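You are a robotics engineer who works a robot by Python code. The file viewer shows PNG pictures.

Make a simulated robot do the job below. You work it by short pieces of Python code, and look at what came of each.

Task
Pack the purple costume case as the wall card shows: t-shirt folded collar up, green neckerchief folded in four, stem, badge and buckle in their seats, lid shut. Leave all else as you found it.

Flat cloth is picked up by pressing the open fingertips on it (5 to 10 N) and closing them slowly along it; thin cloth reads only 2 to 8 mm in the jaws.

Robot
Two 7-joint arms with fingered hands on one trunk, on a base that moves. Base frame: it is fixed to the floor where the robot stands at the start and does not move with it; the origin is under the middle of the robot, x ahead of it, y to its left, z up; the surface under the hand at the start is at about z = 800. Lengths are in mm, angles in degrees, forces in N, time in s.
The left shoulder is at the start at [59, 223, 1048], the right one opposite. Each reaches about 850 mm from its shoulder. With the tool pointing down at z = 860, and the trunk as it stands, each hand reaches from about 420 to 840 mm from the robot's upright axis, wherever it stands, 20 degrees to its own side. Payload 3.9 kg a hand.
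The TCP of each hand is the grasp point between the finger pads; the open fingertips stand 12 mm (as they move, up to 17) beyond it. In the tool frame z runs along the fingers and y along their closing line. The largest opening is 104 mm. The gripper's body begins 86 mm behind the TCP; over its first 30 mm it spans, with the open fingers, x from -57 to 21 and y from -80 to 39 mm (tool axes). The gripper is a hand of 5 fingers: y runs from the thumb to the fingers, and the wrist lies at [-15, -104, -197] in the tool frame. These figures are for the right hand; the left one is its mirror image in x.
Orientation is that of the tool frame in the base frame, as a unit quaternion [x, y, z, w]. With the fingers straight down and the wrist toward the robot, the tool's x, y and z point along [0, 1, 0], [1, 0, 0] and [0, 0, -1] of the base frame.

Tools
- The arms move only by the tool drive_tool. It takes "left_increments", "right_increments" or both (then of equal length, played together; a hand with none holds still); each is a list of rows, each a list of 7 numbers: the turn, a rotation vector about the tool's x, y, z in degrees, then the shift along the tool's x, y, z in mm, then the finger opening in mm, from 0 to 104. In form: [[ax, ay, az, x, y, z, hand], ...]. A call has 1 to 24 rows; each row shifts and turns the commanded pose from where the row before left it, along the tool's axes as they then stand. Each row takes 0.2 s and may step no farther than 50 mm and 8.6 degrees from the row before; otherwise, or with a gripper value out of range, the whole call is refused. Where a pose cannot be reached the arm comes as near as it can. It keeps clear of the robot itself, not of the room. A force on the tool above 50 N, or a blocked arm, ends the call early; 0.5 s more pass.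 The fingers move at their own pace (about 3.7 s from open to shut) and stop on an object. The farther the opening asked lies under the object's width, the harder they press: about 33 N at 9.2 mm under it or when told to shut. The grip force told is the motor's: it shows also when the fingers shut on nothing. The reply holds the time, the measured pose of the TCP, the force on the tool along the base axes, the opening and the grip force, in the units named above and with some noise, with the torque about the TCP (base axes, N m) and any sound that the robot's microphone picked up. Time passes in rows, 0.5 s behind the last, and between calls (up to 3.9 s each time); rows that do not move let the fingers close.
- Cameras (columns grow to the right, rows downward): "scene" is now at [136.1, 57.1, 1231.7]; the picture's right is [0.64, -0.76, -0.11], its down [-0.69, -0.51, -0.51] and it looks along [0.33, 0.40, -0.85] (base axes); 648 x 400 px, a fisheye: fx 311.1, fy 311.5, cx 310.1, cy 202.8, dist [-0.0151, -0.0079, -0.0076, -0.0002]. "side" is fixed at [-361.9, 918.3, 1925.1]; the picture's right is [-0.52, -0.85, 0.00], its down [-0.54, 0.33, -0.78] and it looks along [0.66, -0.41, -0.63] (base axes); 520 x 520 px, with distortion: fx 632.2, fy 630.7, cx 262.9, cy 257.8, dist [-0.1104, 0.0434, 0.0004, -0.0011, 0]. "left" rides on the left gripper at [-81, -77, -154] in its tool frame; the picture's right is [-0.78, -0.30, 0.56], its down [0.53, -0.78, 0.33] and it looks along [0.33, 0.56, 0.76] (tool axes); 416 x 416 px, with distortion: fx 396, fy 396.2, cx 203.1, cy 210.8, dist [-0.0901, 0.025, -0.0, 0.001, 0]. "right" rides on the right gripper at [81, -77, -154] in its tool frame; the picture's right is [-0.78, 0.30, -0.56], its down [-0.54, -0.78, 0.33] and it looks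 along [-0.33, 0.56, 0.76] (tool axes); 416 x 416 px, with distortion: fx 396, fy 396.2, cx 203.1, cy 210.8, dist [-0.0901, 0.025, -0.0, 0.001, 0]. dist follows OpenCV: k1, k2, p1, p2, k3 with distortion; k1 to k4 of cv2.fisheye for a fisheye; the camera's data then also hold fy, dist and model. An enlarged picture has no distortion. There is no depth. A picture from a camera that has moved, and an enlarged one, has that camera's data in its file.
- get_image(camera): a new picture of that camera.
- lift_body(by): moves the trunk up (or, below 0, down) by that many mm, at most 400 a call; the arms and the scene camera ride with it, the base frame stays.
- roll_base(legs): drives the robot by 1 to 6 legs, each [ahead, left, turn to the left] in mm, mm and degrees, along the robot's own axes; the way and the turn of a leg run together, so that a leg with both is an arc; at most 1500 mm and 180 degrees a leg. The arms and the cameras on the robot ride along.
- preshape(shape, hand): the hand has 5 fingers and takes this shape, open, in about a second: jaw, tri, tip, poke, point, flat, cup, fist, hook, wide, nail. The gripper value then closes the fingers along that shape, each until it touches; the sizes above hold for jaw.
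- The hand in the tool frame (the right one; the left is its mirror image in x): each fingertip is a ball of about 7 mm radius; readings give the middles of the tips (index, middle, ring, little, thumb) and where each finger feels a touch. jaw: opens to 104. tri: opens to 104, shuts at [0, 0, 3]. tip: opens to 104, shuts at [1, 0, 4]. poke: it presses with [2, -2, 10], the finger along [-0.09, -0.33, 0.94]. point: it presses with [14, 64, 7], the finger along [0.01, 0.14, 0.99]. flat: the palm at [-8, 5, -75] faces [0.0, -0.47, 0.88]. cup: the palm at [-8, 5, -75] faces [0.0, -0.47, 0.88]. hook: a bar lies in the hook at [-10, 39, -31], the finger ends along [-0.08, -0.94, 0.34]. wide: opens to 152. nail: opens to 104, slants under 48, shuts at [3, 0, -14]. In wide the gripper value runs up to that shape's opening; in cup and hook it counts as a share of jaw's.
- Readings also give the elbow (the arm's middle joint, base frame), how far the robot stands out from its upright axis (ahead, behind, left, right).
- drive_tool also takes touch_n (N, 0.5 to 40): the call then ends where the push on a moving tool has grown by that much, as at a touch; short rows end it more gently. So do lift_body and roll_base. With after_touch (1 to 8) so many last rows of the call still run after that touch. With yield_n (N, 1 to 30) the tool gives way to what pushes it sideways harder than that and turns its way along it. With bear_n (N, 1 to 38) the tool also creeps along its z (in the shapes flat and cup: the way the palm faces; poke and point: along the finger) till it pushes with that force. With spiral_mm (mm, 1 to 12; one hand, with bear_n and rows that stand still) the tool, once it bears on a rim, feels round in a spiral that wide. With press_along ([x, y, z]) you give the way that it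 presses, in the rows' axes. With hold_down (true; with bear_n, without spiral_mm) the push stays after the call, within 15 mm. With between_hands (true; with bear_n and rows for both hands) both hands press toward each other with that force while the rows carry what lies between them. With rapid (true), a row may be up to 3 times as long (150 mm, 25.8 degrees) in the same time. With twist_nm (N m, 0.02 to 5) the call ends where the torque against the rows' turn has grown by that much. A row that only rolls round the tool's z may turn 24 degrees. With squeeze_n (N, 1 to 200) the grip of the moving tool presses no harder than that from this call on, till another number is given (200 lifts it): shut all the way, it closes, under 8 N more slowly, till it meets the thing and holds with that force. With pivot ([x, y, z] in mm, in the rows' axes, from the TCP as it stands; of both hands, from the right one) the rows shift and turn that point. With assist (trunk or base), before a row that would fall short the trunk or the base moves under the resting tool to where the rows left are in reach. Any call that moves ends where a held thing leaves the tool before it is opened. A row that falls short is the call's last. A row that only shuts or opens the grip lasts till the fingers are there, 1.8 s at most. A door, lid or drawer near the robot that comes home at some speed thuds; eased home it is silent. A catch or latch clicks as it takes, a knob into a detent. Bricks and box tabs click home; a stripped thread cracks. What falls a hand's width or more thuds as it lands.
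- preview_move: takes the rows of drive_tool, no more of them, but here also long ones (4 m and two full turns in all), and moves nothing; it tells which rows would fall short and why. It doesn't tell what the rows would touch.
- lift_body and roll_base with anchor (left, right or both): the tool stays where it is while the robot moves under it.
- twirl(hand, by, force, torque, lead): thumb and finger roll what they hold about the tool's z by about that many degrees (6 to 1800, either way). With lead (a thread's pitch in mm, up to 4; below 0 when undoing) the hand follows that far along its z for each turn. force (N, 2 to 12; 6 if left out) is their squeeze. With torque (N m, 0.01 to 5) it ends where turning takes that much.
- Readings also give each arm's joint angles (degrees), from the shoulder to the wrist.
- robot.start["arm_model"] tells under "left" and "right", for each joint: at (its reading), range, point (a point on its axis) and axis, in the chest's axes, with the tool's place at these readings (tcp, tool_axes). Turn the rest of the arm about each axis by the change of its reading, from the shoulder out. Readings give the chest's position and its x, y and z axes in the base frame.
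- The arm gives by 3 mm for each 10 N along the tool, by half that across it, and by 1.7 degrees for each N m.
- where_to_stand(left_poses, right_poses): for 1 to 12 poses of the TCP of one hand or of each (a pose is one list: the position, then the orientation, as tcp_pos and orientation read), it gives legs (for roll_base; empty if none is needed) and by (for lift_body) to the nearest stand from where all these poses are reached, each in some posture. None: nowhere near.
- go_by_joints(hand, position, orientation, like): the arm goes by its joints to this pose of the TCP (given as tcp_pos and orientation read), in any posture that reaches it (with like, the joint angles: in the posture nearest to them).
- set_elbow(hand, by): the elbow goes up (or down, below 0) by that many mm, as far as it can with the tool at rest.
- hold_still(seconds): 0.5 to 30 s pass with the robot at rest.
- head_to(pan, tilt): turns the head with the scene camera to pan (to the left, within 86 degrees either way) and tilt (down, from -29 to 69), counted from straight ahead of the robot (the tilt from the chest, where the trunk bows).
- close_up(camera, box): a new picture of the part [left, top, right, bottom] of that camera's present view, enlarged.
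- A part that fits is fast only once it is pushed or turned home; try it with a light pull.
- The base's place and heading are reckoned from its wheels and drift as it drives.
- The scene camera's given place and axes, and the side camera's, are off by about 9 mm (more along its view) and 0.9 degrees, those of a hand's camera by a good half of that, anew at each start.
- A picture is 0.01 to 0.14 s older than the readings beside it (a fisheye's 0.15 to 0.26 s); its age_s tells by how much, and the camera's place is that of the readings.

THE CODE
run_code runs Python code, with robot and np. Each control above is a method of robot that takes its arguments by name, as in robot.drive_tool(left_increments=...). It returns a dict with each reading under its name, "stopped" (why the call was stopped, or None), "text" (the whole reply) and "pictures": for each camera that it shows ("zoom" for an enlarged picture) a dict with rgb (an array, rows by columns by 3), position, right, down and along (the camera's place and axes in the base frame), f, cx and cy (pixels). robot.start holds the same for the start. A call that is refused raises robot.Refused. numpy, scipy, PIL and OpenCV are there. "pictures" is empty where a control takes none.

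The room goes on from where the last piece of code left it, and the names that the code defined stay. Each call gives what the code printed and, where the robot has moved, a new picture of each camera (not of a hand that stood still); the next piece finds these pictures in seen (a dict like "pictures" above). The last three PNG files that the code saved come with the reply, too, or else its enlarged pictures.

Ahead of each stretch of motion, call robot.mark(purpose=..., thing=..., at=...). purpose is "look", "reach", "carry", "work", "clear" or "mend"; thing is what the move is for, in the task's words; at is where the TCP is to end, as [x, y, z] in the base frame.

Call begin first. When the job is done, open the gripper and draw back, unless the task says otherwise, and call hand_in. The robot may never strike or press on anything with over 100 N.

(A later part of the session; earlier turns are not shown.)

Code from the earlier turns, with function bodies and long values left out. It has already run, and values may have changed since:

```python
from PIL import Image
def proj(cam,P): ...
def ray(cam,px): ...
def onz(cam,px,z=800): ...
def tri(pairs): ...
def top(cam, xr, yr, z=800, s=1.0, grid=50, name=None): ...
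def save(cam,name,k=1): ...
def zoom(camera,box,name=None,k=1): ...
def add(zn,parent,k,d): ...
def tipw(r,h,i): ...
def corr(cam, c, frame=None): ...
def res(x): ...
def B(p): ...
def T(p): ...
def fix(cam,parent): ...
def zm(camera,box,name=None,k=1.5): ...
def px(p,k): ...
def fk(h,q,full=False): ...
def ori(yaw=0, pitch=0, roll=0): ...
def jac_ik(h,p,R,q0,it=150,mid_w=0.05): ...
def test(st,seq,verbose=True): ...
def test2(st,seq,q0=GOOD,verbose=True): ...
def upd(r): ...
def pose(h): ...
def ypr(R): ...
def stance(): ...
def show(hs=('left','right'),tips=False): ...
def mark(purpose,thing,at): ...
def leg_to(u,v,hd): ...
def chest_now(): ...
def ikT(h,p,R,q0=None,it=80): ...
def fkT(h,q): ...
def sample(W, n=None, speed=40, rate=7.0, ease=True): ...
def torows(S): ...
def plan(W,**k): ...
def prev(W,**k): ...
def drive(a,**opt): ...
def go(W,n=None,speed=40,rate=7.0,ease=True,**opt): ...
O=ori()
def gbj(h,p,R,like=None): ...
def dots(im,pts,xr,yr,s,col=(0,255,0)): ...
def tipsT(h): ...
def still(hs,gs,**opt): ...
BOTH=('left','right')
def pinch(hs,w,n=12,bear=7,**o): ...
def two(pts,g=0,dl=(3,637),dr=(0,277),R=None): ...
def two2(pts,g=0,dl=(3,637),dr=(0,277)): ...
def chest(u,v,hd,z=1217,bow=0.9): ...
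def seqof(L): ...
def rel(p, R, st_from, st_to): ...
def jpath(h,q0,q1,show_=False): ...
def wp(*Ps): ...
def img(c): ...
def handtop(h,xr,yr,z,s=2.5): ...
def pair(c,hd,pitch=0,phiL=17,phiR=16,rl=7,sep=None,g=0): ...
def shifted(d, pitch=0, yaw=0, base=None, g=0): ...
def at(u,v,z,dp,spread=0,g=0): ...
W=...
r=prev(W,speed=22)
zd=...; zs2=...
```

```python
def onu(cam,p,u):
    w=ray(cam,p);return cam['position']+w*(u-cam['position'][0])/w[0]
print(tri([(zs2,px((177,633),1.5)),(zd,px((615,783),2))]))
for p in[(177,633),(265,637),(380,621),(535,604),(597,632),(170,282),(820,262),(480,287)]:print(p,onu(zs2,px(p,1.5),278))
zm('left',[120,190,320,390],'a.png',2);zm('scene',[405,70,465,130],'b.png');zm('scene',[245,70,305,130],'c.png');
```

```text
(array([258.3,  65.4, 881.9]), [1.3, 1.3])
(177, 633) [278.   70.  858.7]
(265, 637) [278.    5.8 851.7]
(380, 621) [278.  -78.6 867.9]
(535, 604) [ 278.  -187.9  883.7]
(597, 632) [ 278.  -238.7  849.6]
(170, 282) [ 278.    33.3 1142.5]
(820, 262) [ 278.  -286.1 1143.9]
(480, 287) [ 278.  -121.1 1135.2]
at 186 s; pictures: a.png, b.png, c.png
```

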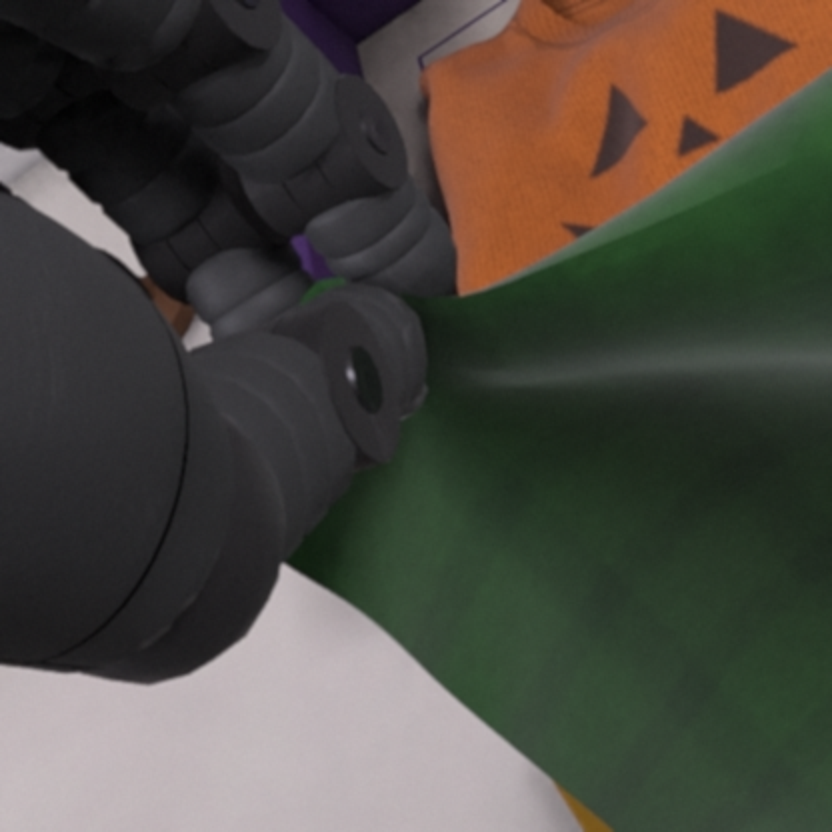

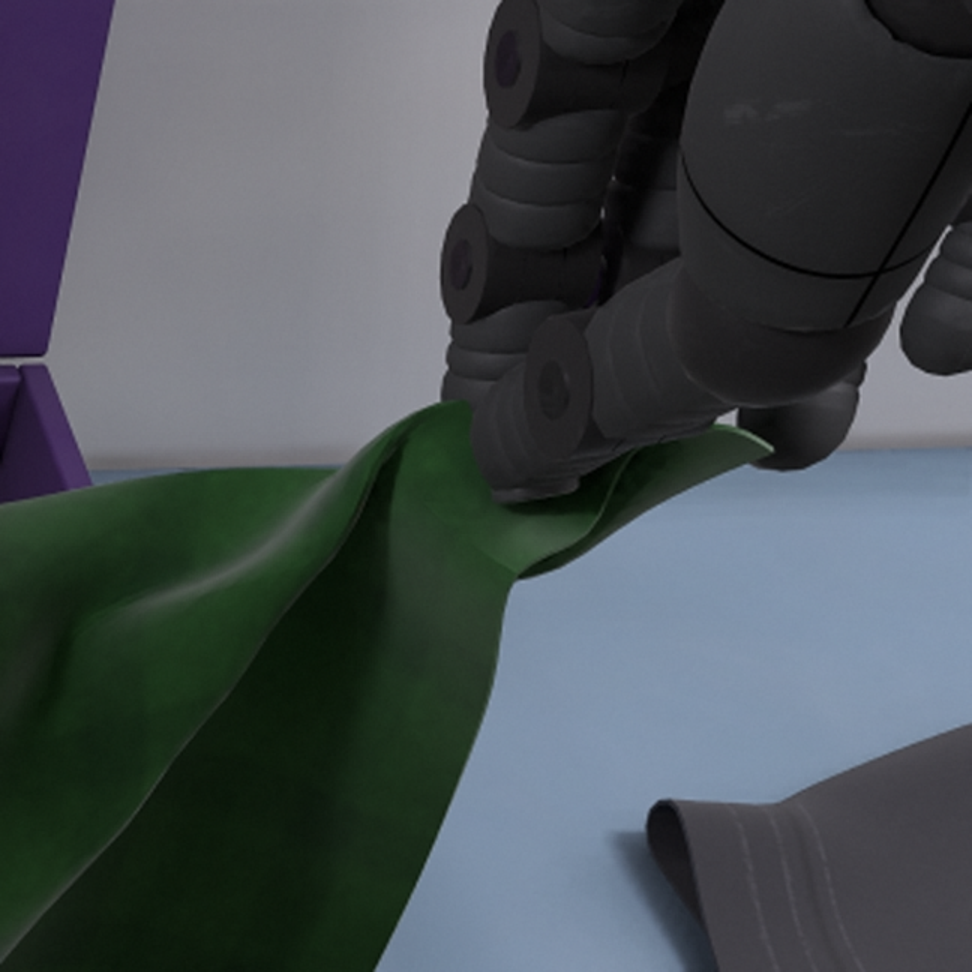

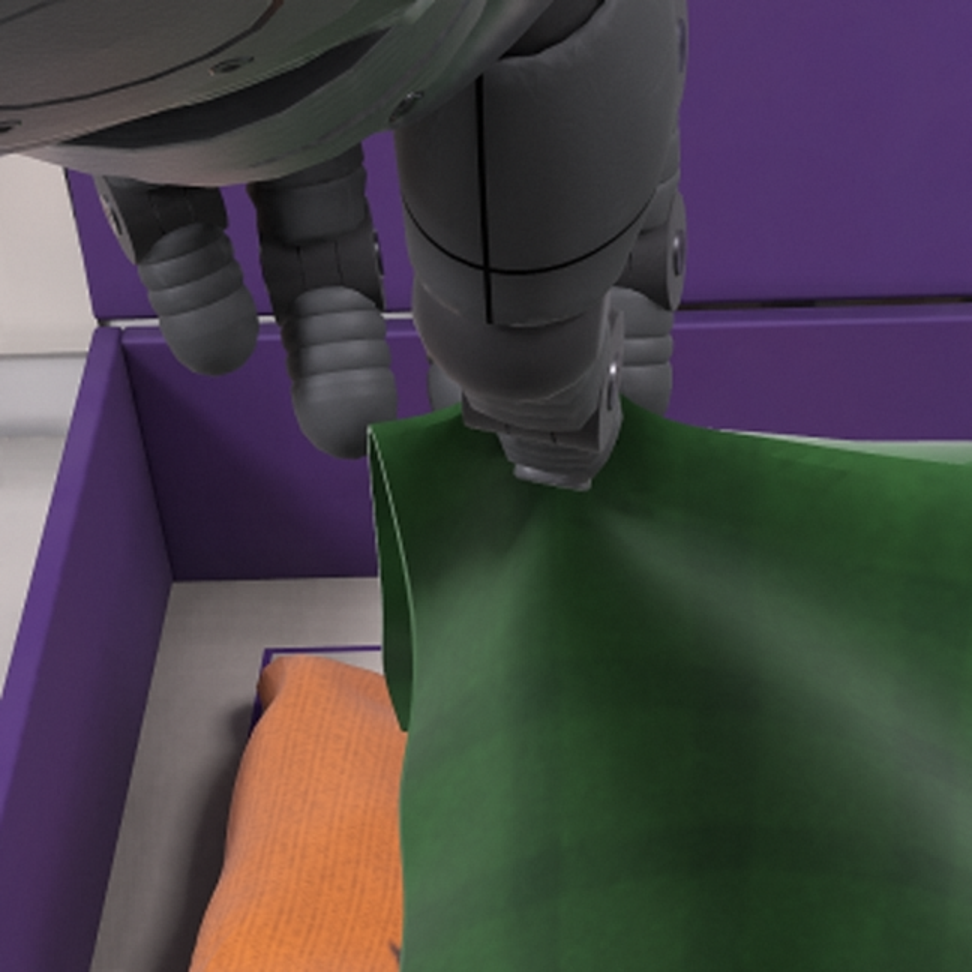

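```python
def nk(pts,vl=20,vr=-254,g=0):
    return {'left':[((u+dl,vl,z+dz),ori(0,p),g) for u,z,p,dl,dz in pts],'right':[((u,vr,z),ori(0,p),g) for u,z,p,dl,dz in pts]}
W=nk([(228,1118,15,0,-24),(236,1092,15,0,-25),(330,1020,10,0,-25),(425,945,5,0,-25)])
r=prev(W,speed=15)
if 'every row is in reach' in r['text']:
    mark('work','green neckerchief',(425,-254,945))
    go(W,n=24);show(tips=True)
    zs2=zm('scene',[240,100,450,270],'a.png');top(zs2,(180,460),(-380,180),z=802,s=2,grid=25,name='b.png');
```

```text
26 rows: every row is in reach
left fingertips at the last pose, as now bent (base frame): [[427.0, 88.0, 918.0], [422.0, 105.0, 919.0], [416.0, 121.0, 920.0], [414.0, 137.0, 933.0], [417.0, 93.0, 921.0]]
right fingertips at the last pose, as now bent (base frame): [[474.0, -169.0, 942.0], [469.0, -187.0, 944.0], [470.0, -204.0, 946.0], [475.0, -219.0, 958.0], [464.0, -172.0, 946.0]]
t 195.0 stopped: None stance [-245.6  -43.4    0.1]
  left [425.   19.3 920.5] ypr [-0.2  5.2 -0.3] w 4.8 gf 33.5 F [ 0.2 -0.2 -0.4] q [ 77.  14. -85.  60.  42. -57.  59.] elb [  79.  241. 1144.]
    [[-7.4, 9.3, 2.9], [9.7, 8.7, 2.7], [26.8, 4.9, 0.7], [42.8, 6.4, -12.1], [-1.0, 1.2, -1.5]]
  right [ 424.9 -254.7  945.6] ypr [-0.   5.1 -0. ] w 2.4 gf 33.2 F [-0.2 -0.4  0. ] q [ 77.  34. -82.  70.  50. -54.  47.] elb [  45. -430. 1158.]
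    [[5.8, 11.5, 3.5], [-11.0, 4.7, 2.2], [-27.7, 3.4, 0.3], [-43.1, 4.6, -11.7], [5.0, 2.2, -0.8]]
at 195 s; pictures: scene, right, left, side, a.png, b.png
```

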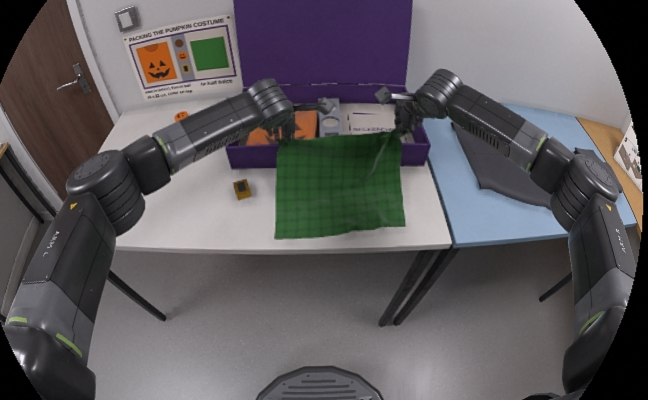

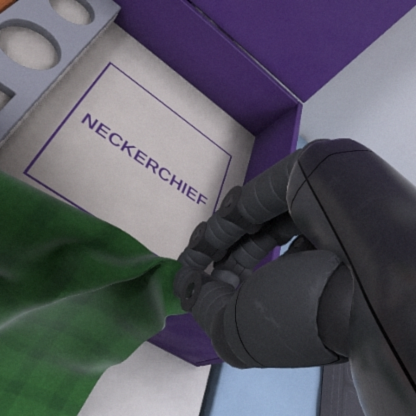

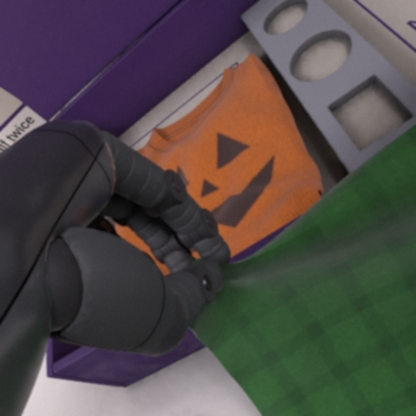

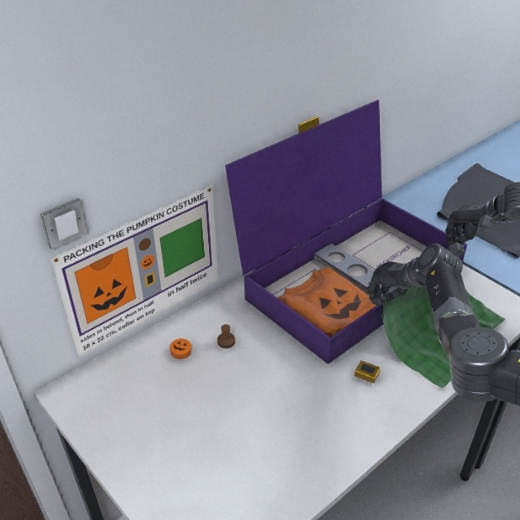

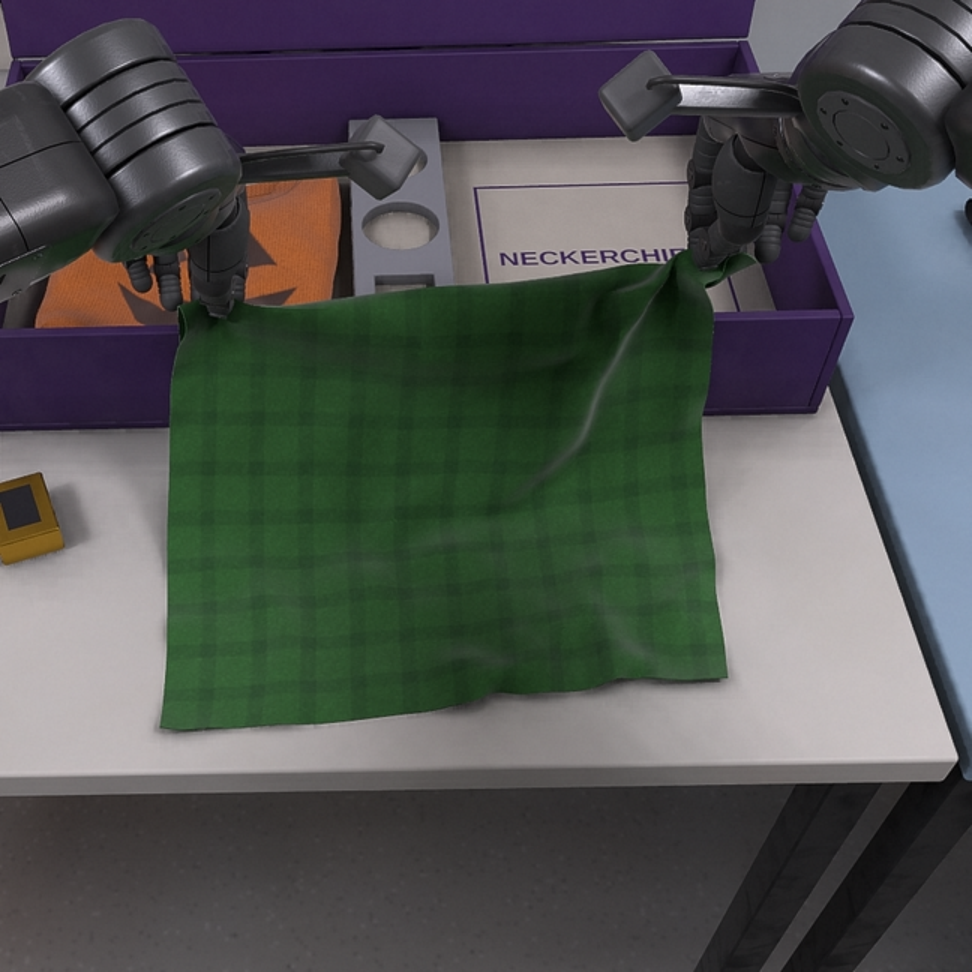

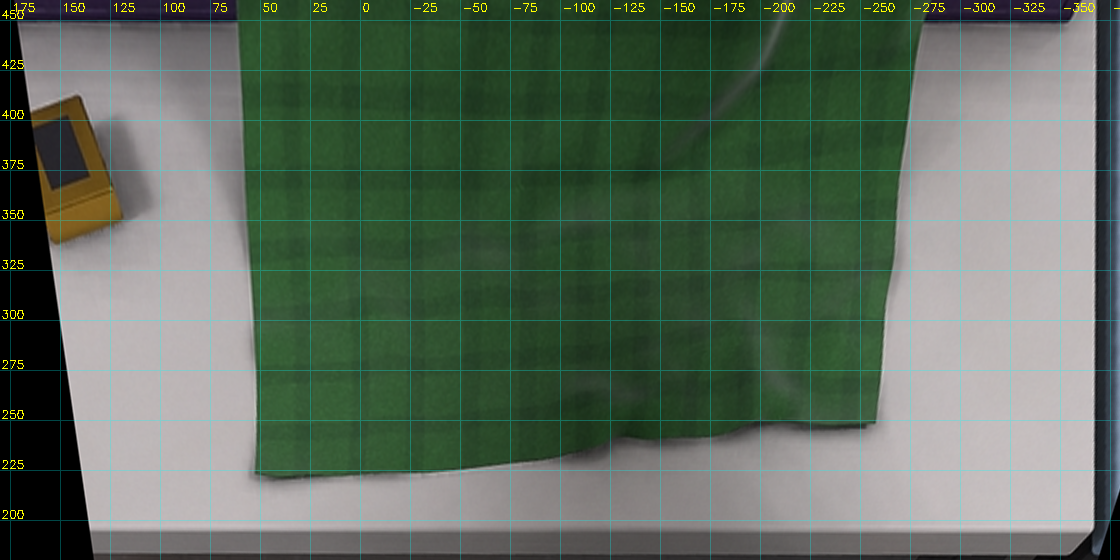

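```python
W={'left':[((385,22,914),ori(0,8),0),((330,26,876),ori(0,14),0),((292,29,838),ori(0,18),0),((276,30,823),ori(0,18),0)],
   'right':[((392,-250,936),ori(0,8),0),((333,-245,886),ori(0,14),0),((291,-241,840),ori(0,18),0),((274,-240,823),ori(0,18),0)]}
r=prev(W,speed=14)
if 'every row is in reach' in r['text']:
    mark('work','green neckerchief',(274,-240,823))
    go(W,speed=14);show(tips=True)
    zs2=zm('scene',[250,130,430,270],'a.png');top(zs2,(180,460),(-380,180),z=805,s=2,grid=25,name='b.png');
```

```text
17 rows: every row is in reach
left fingertips at the last pose, as now bent (base frame): [[278.0, 73.0, 823.0], [273.0, 89.0, 822.0], [267.0, 105.0, 823.0], [262.0, 120.0, 836.0], [268.0, 77.0, 824.0]]
right fingertips at the last pose, as now bent (base frame): [[322.0, -181.0, 823.0], [317.0, -199.0, 822.0], [319.0, -216.0, 824.0], [321.0, -231.0, 836.0], [312.0, -184.0, 824.0]]
t 203.6 stopped: None stance [-245.6  -43.4    0.1]
  left [275.9  30.7 822.9] ypr [ 0.3 17.7  0.4] w 4.8 gf 33.0 F [ 0.2 -0.2 -0.2] q [ 60.  28. -95.  98.   2. -70.  94.] elb [  22.  319. 1068.]
    [[-7.4, 9.3, 2.9], [10.5, 8.3, 2.3], [26.8, 4.9, 0.7], [42.8, 6.4, -12.1], [0.0, 1.4, -0.6]]
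  right [ 273.4 -240.3  822.7] ypr [ 0.  17.7 -0.2] w 2.4 gf 33.2 F [-0.2 -0.1  0.1] q [ 53.  48. -86. 104.   0. -56.  87.] elb [ -45. -494. 1077.]
    [[5.8, 11.5, 3.5], [-11.0, 4.7, 2.2], [-27.7, 3.4, 0.3], [-43.1, 4.6, -11.7], [5.0, 2.2, -0.8]]
at 204 s; pictures: scene, right, left, side, a.png, b.png
```

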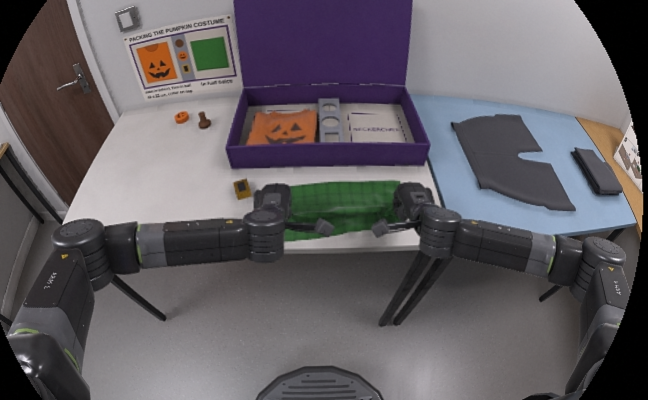

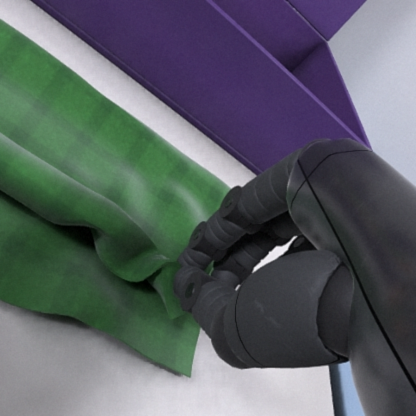

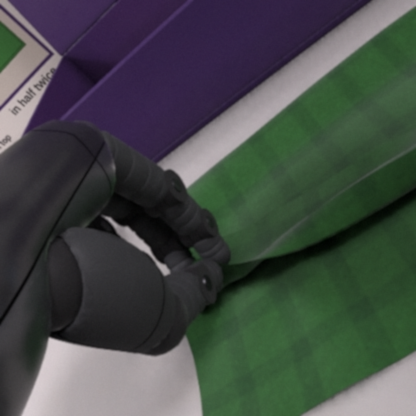

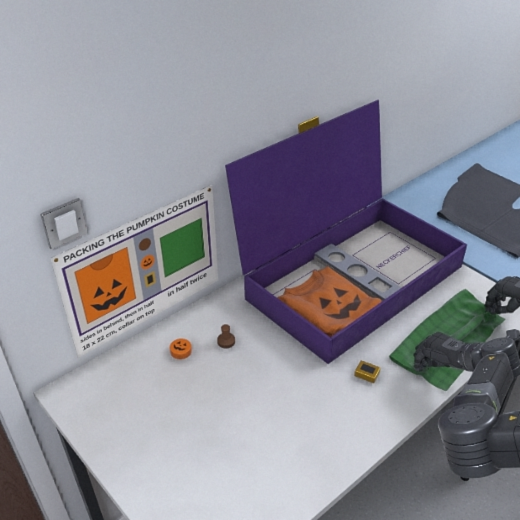

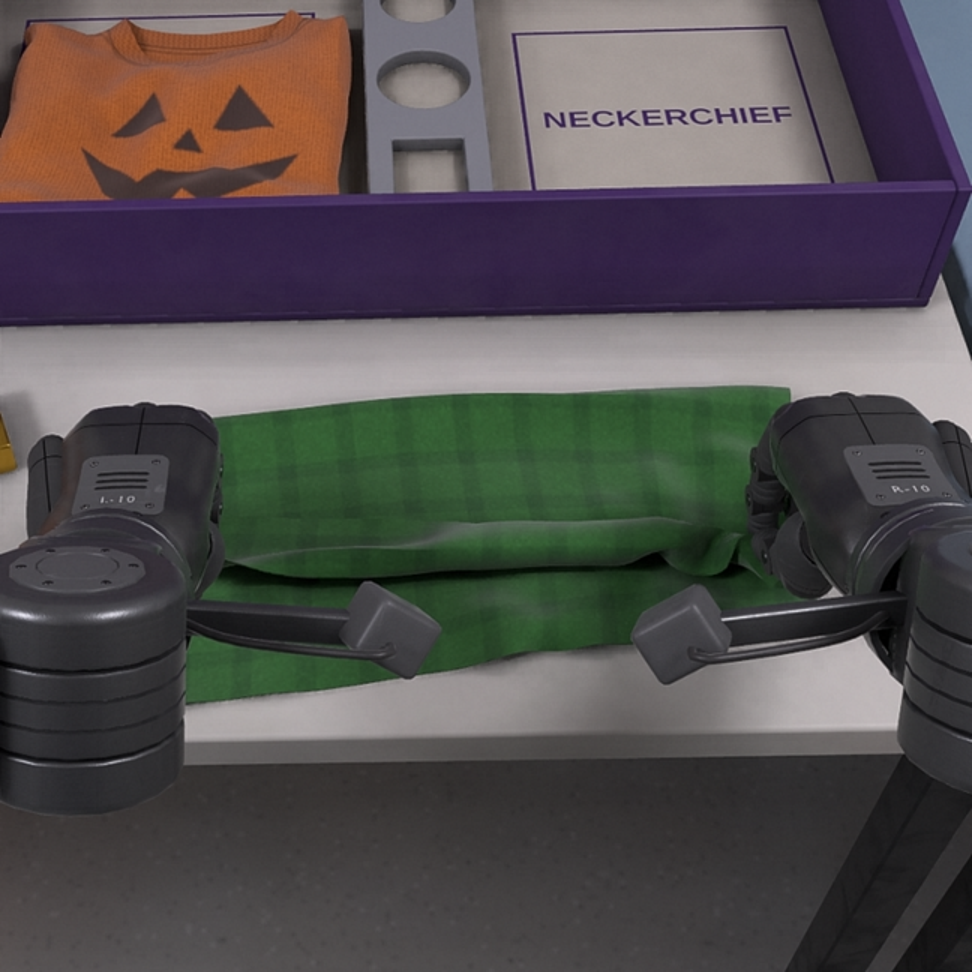

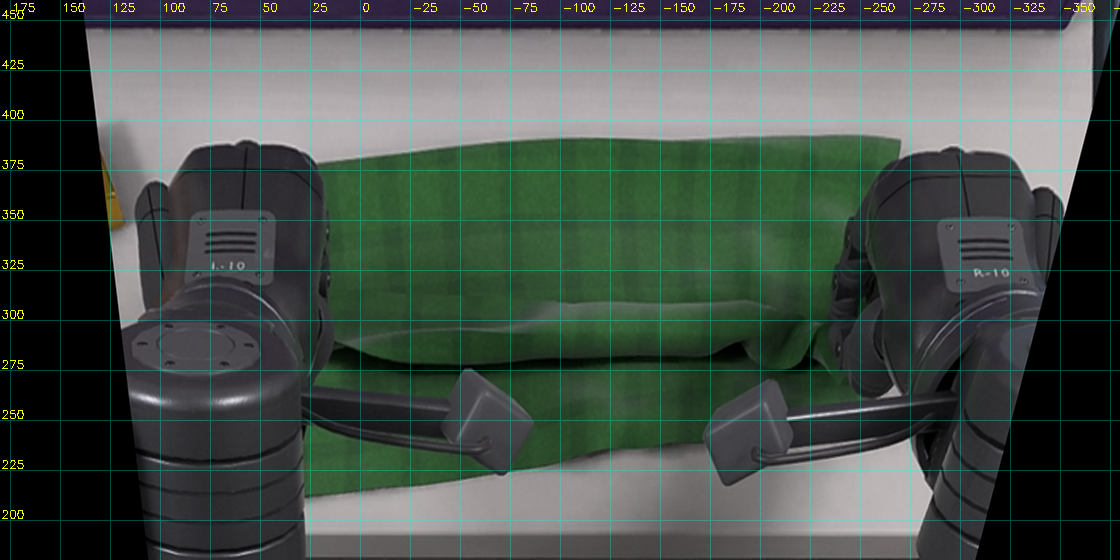

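```python
mark('clear','green neckerchief',(276,-240,828))
go({'left':[((278,30,828),ori(0,4),46)],'right':[((276,-240,828),ori(0,4),46)]},n=8);show(tips=True)
zs2=zm('scene',[250,130,430,270],'a.png');zm('left',[116,100,416,400],'b.png',2);zm('right',[0,100,300,400],'c.png',2);
```

```text
t 205.7 stopped: None stance [-245.6  -43.4    0.1]
  left [278.1  29.9 828. ] ypr [ 0.1  4.2 -0. ] w 44.9 gf 0.1 F [ 0.  -0.3 -0.5] q [ 66.  27. -93.  94.  24. -67.  83.] elb [  38.  313. 1093.]
    [[-6.0, 30.3, 2.9], [11.1, 30.1, 4.1], [27.9, 31.1, 0.2], [43.2, 33.2, -12.5], [-0.5, -30.6, 3.1]]
  right [ 275.6 -239.9  827.9] ypr [-0.1  4.4  0.1] w 44.1 gf 0.1 F [-0.2 -0.2 -0.2] q [ 60.  46. -86. 100.  25. -58.  73.] elb [ -22. -487. 1099.]
    [[5.3, 29.7, 4.0], [-11.5, 29.7, 4.0], [-27.4, 29.6, -0.7], [-43.4, 31.7, -12.2], [-0.3, -31.6, 3.5]]
at 206 s; pictures: scene, right, left, side, a.png, b.png, c.png
```

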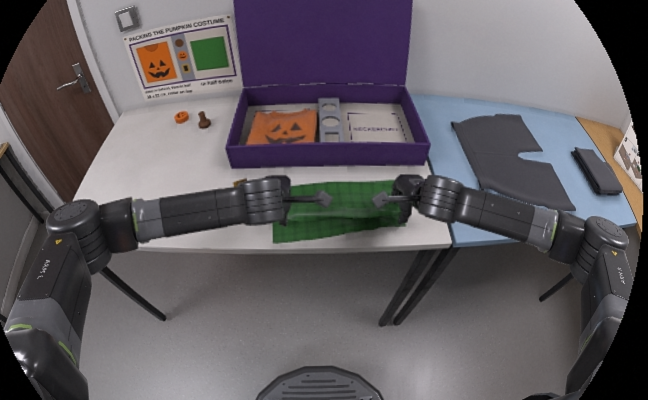

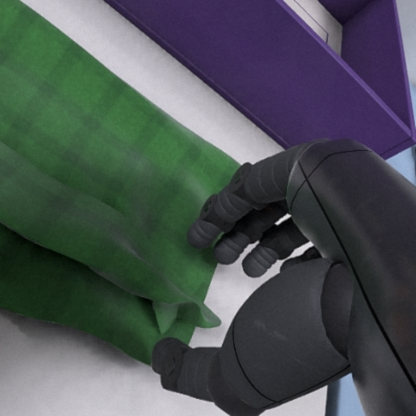

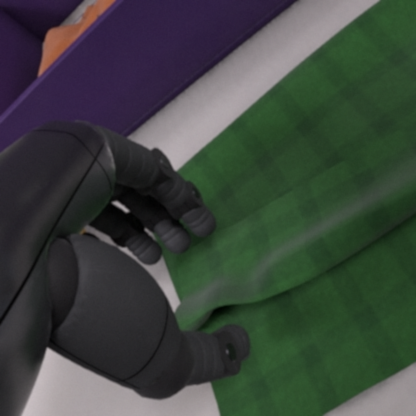

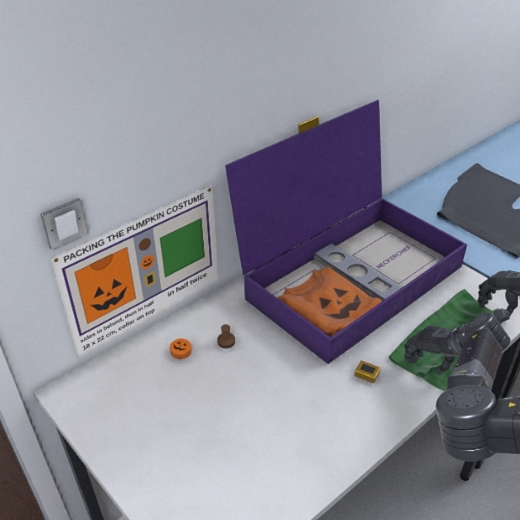

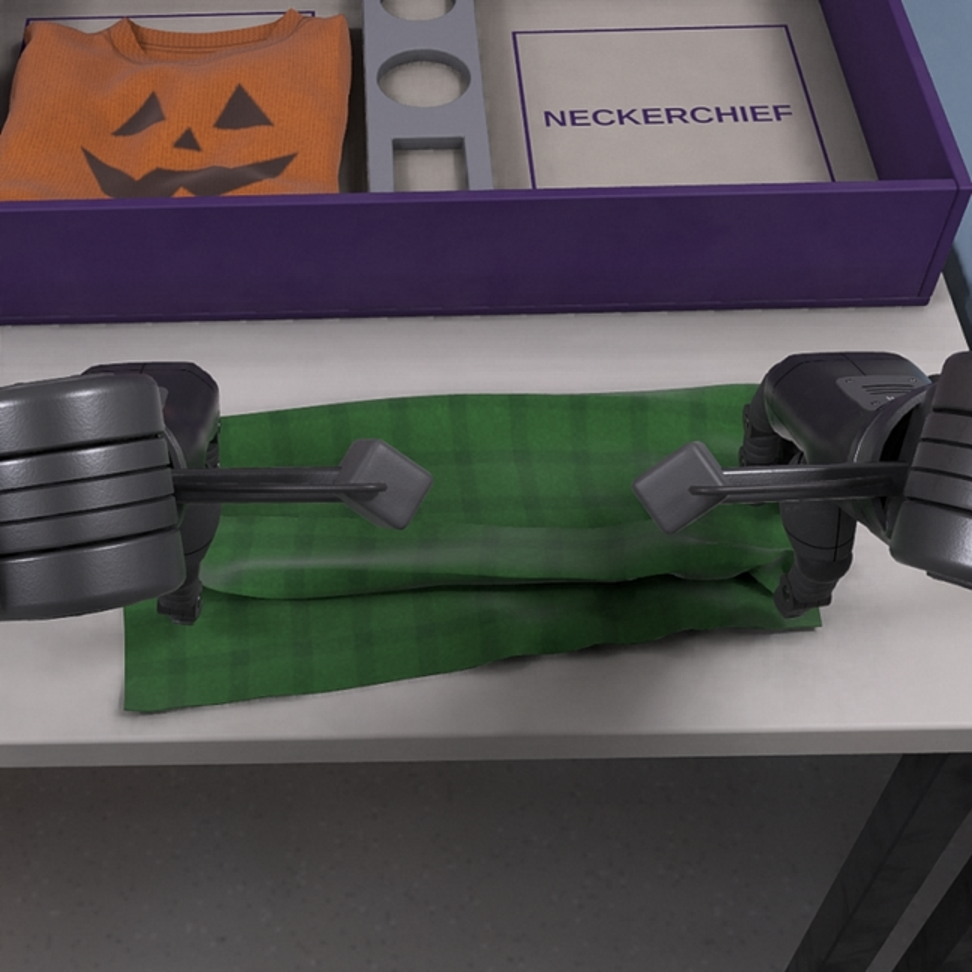

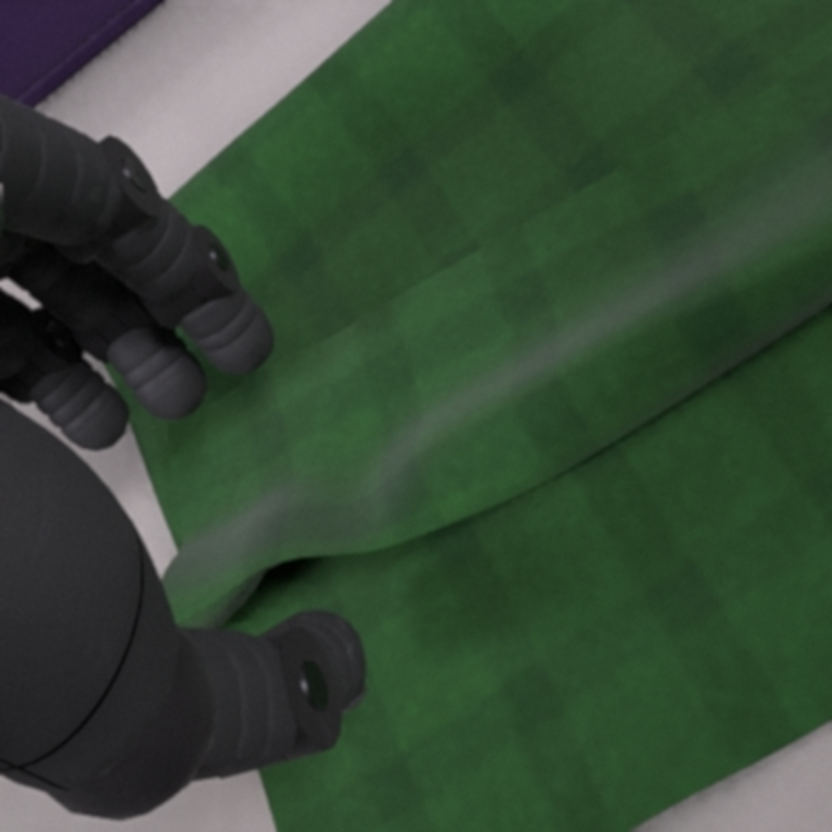

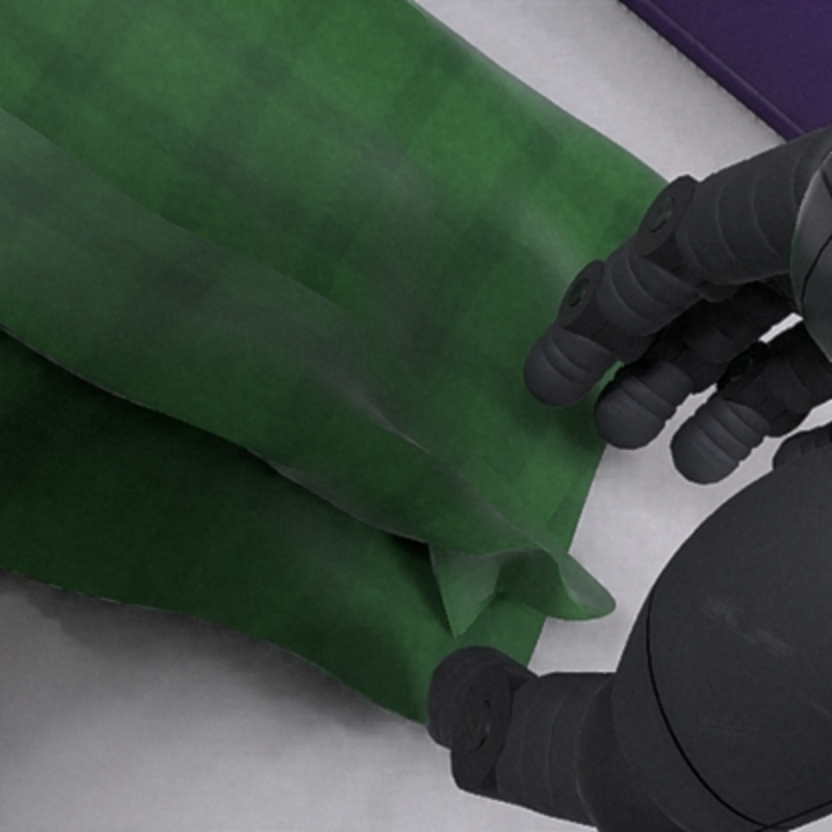

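```python
Rb=ori(0,-6)
W={'left':[((284,16,830),Rb,70),((280,10,824.5),Rb,70),((225,12,824),Rb,70),((165,14,824),Rb,70)],
   'right':[((286,-218,830),Rb,70),((282,-210,824.5),Rb,70),((232,-214,824),Rb,70),((180,-218,824),Rb,70)]}
r=prev(W,n=20)
if 'every row is in reach' in r['text']:
    mark('mend','green neckerchief',(180,-218,824))
    go({h:W[h][:2] for h in BOTH},n=5)
    go({h:W[h][2:] for h in BOTH},n=12);show(tips=True)
    zs2=zm('scene',[250,130,430,270],'a.png');top(zs2,(150,460),(-380,180),z=805,s=2,grid=25,name='b.png');
```

```text
20 rows: every row is in reach
left fingertips at the last pose, as now bent (base frame): [[190.0, 42.0, 816.0], [187.0, 58.0, 816.0], [186.0, 75.0, 820.0], [186.0, 91.0, 832.0], [130.0, 37.0, 823.0]]
right fingertips at the last pose, as now bent (base frame): [[244.0, -173.0, 817.0], [246.0, -190.0, 817.0], [250.0, -206.0, 821.0], [256.0, -221.0, 833.0], [185.0, -189.0, 825.0]]
t 210.0 stopped: None stance [-245.6  -43.4    0.1]
  left [164.8  14.9 824.5] ypr [-0.  -6.2  0.1] w 69.1 gf 0.1 F [ 0.3 -0.4 -0.4] q [ 64.  29. -95. 110.  30. -79.  89.] elb [  29.  324. 1087.]
    [[-5.8, 42.1, 3.9], [11.1, 41.5, 3.6], [27.8, 41.3, 0.5], [41.7, 40.9, -12.0], [0.1, -43.0, 3.0]]
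  right [ 180.2 -218.5  823.3] ypr [ 0.4 -6.1  0.3] w 71.4 gf 0.0 F [ 0.  -0.3  0.2] q [ 60.  49. -89. 113.  32. -68.  76.] elb [ -33. -499. 1103.]
    [[5.8, 41.9, 4.6], [-11.0, 42.4, 4.3], [-27.8, 42.0, -0.2], [-43.4, 43.7, -13.1], [-0.2, -42.7, 3.7]]
at 210 s; pictures: scene, right, left, side, a.png, b.png
```

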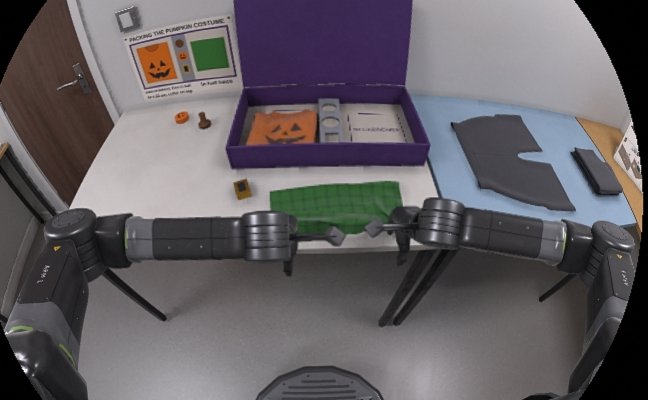

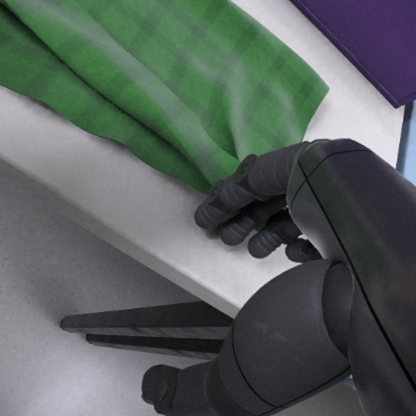

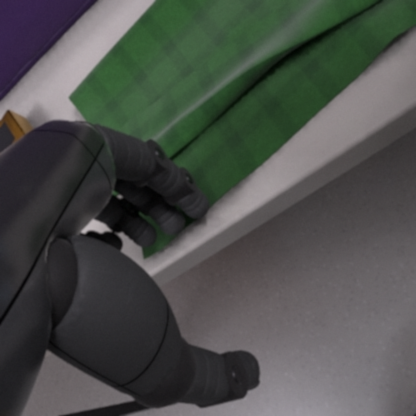

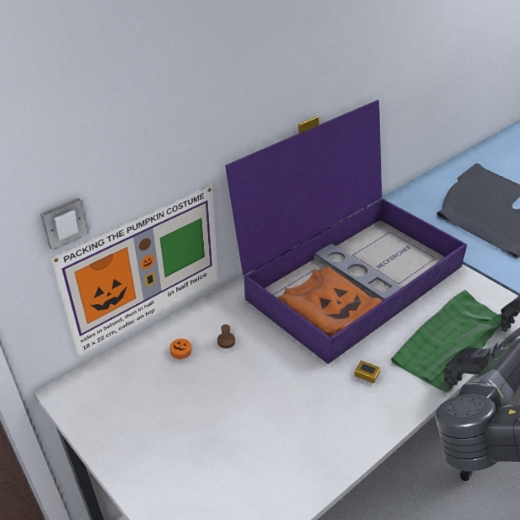

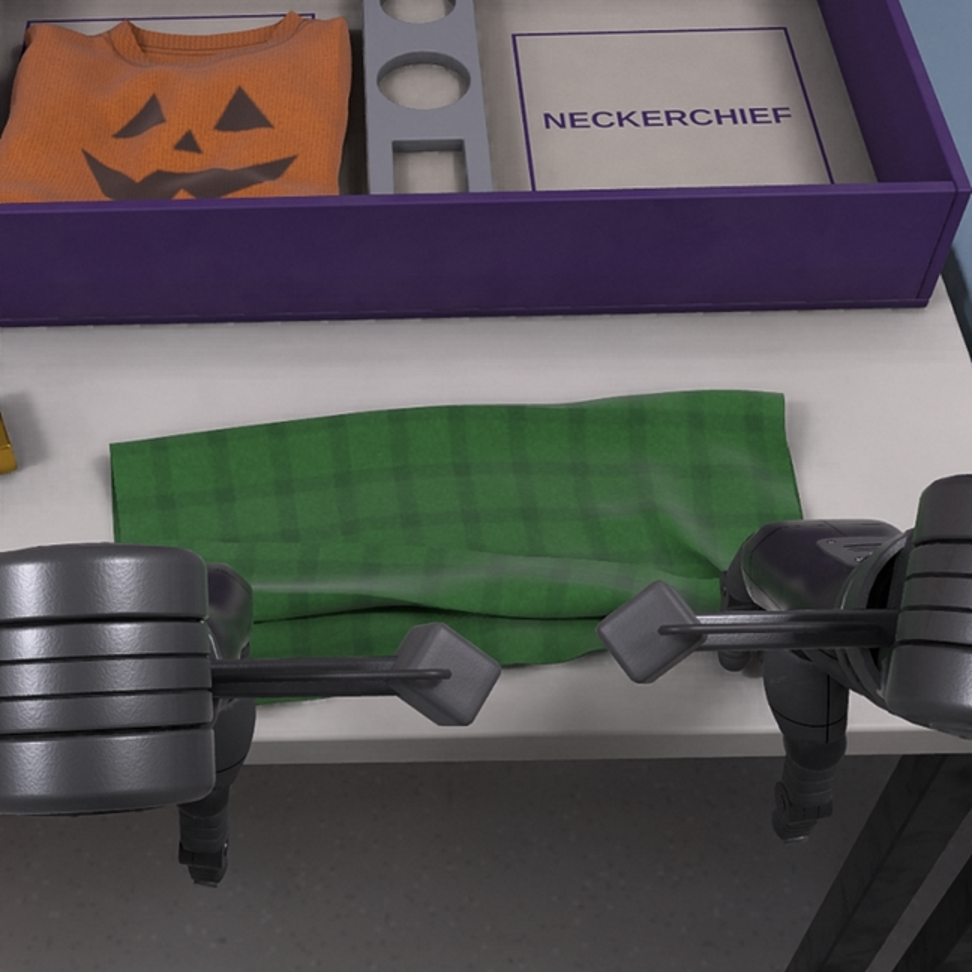

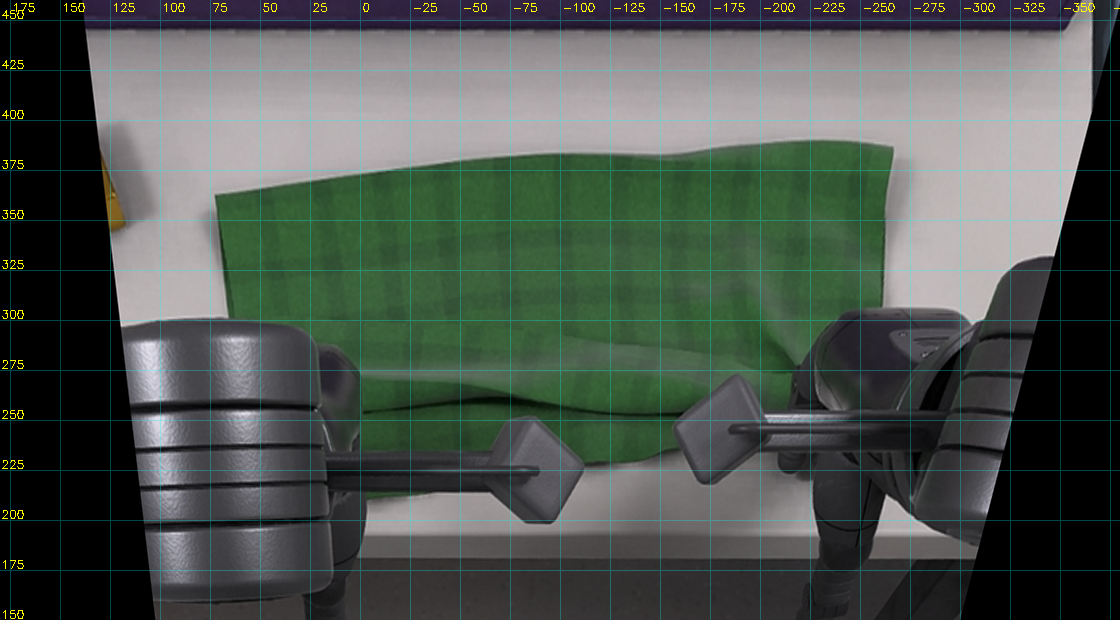

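```python
W={'left':[((190,18,850),ori(0,-3),55),((270,22,868),O,25),((300,22,860),O,14)],
   'right':[((200,-215,850),ori(0,-3),55),((270,-205,868),O,25),((290,-203,860),O,14)]}
r=prev(W,n=12)
if 'every row is in reach' in r['text']:
    go(W,n=12);show(tips=True)
    zs2=zm('scene',[250,130,430,270],'a.png');top(zs2,(150,460),(-380,180),z=805,s=2,grid=25,name='b.png')
    Image.fromarray(np.hstack([handtop('left',(180,400),(-90,100),807,s=3),handtop('right',(180,400),(-290,-100),807,s=3)])).save('c.png')
```

```text
12 rows: every row is in reach
left fingertips at the last pose, as now bent (base frame): [[334.0, 74.0, 856.0], [331.0, 91.0, 856.0], [328.0, 107.0, 860.0], [325.0, 121.0, 872.0], [250.0, 65.0, 857.0]]
right fingertips at the last pose, as now bent (base frame): [[362.0, -137.0, 857.0], [365.0, -153.0, 857.0], [368.0, -170.0, 861.0], [372.0, -185.0, 874.0], [279.0, -157.0, 857.0]]
t 213.1 stopped: None stance [-245.6  -43.4    0.1]
  left [300.   21.2 860.1] ypr [-0.2 -0.2  0. ] w 13.9 gf 0.0 F [ 0.2 -0.2 -0.2] q [ 70.  24. -90.  88.  35. -68.  75.] elb [  52.  300. 1112.]
    [[-5.3, 13.3, 4.0], [10.6, 14.3, 3.3], [27.0, 14.1, -0.5], [42.5, 16.7, -11.8], [0.5, -15.1, 3.1]]
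  right [ 290.3 -202.9  860.8] ypr [-0.   0.3  0.1] w 17.7 gf 9.0 F [-0.2 -0.3 -0.2] q [ 66.  40. -86.  97.  35. -64.  69.] elb [   9. -460. 1113.]
    [[5.2, 12.5, 1.9], [-10.6, 14.5, 3.7], [-27.9, 14.9, -0.1], [-42.1, 15.8, -12.1], [1.4, -6.1, 0.1]]
at 213 s; pictures: scene, right, left, side, a.png, b.png, c.png
```

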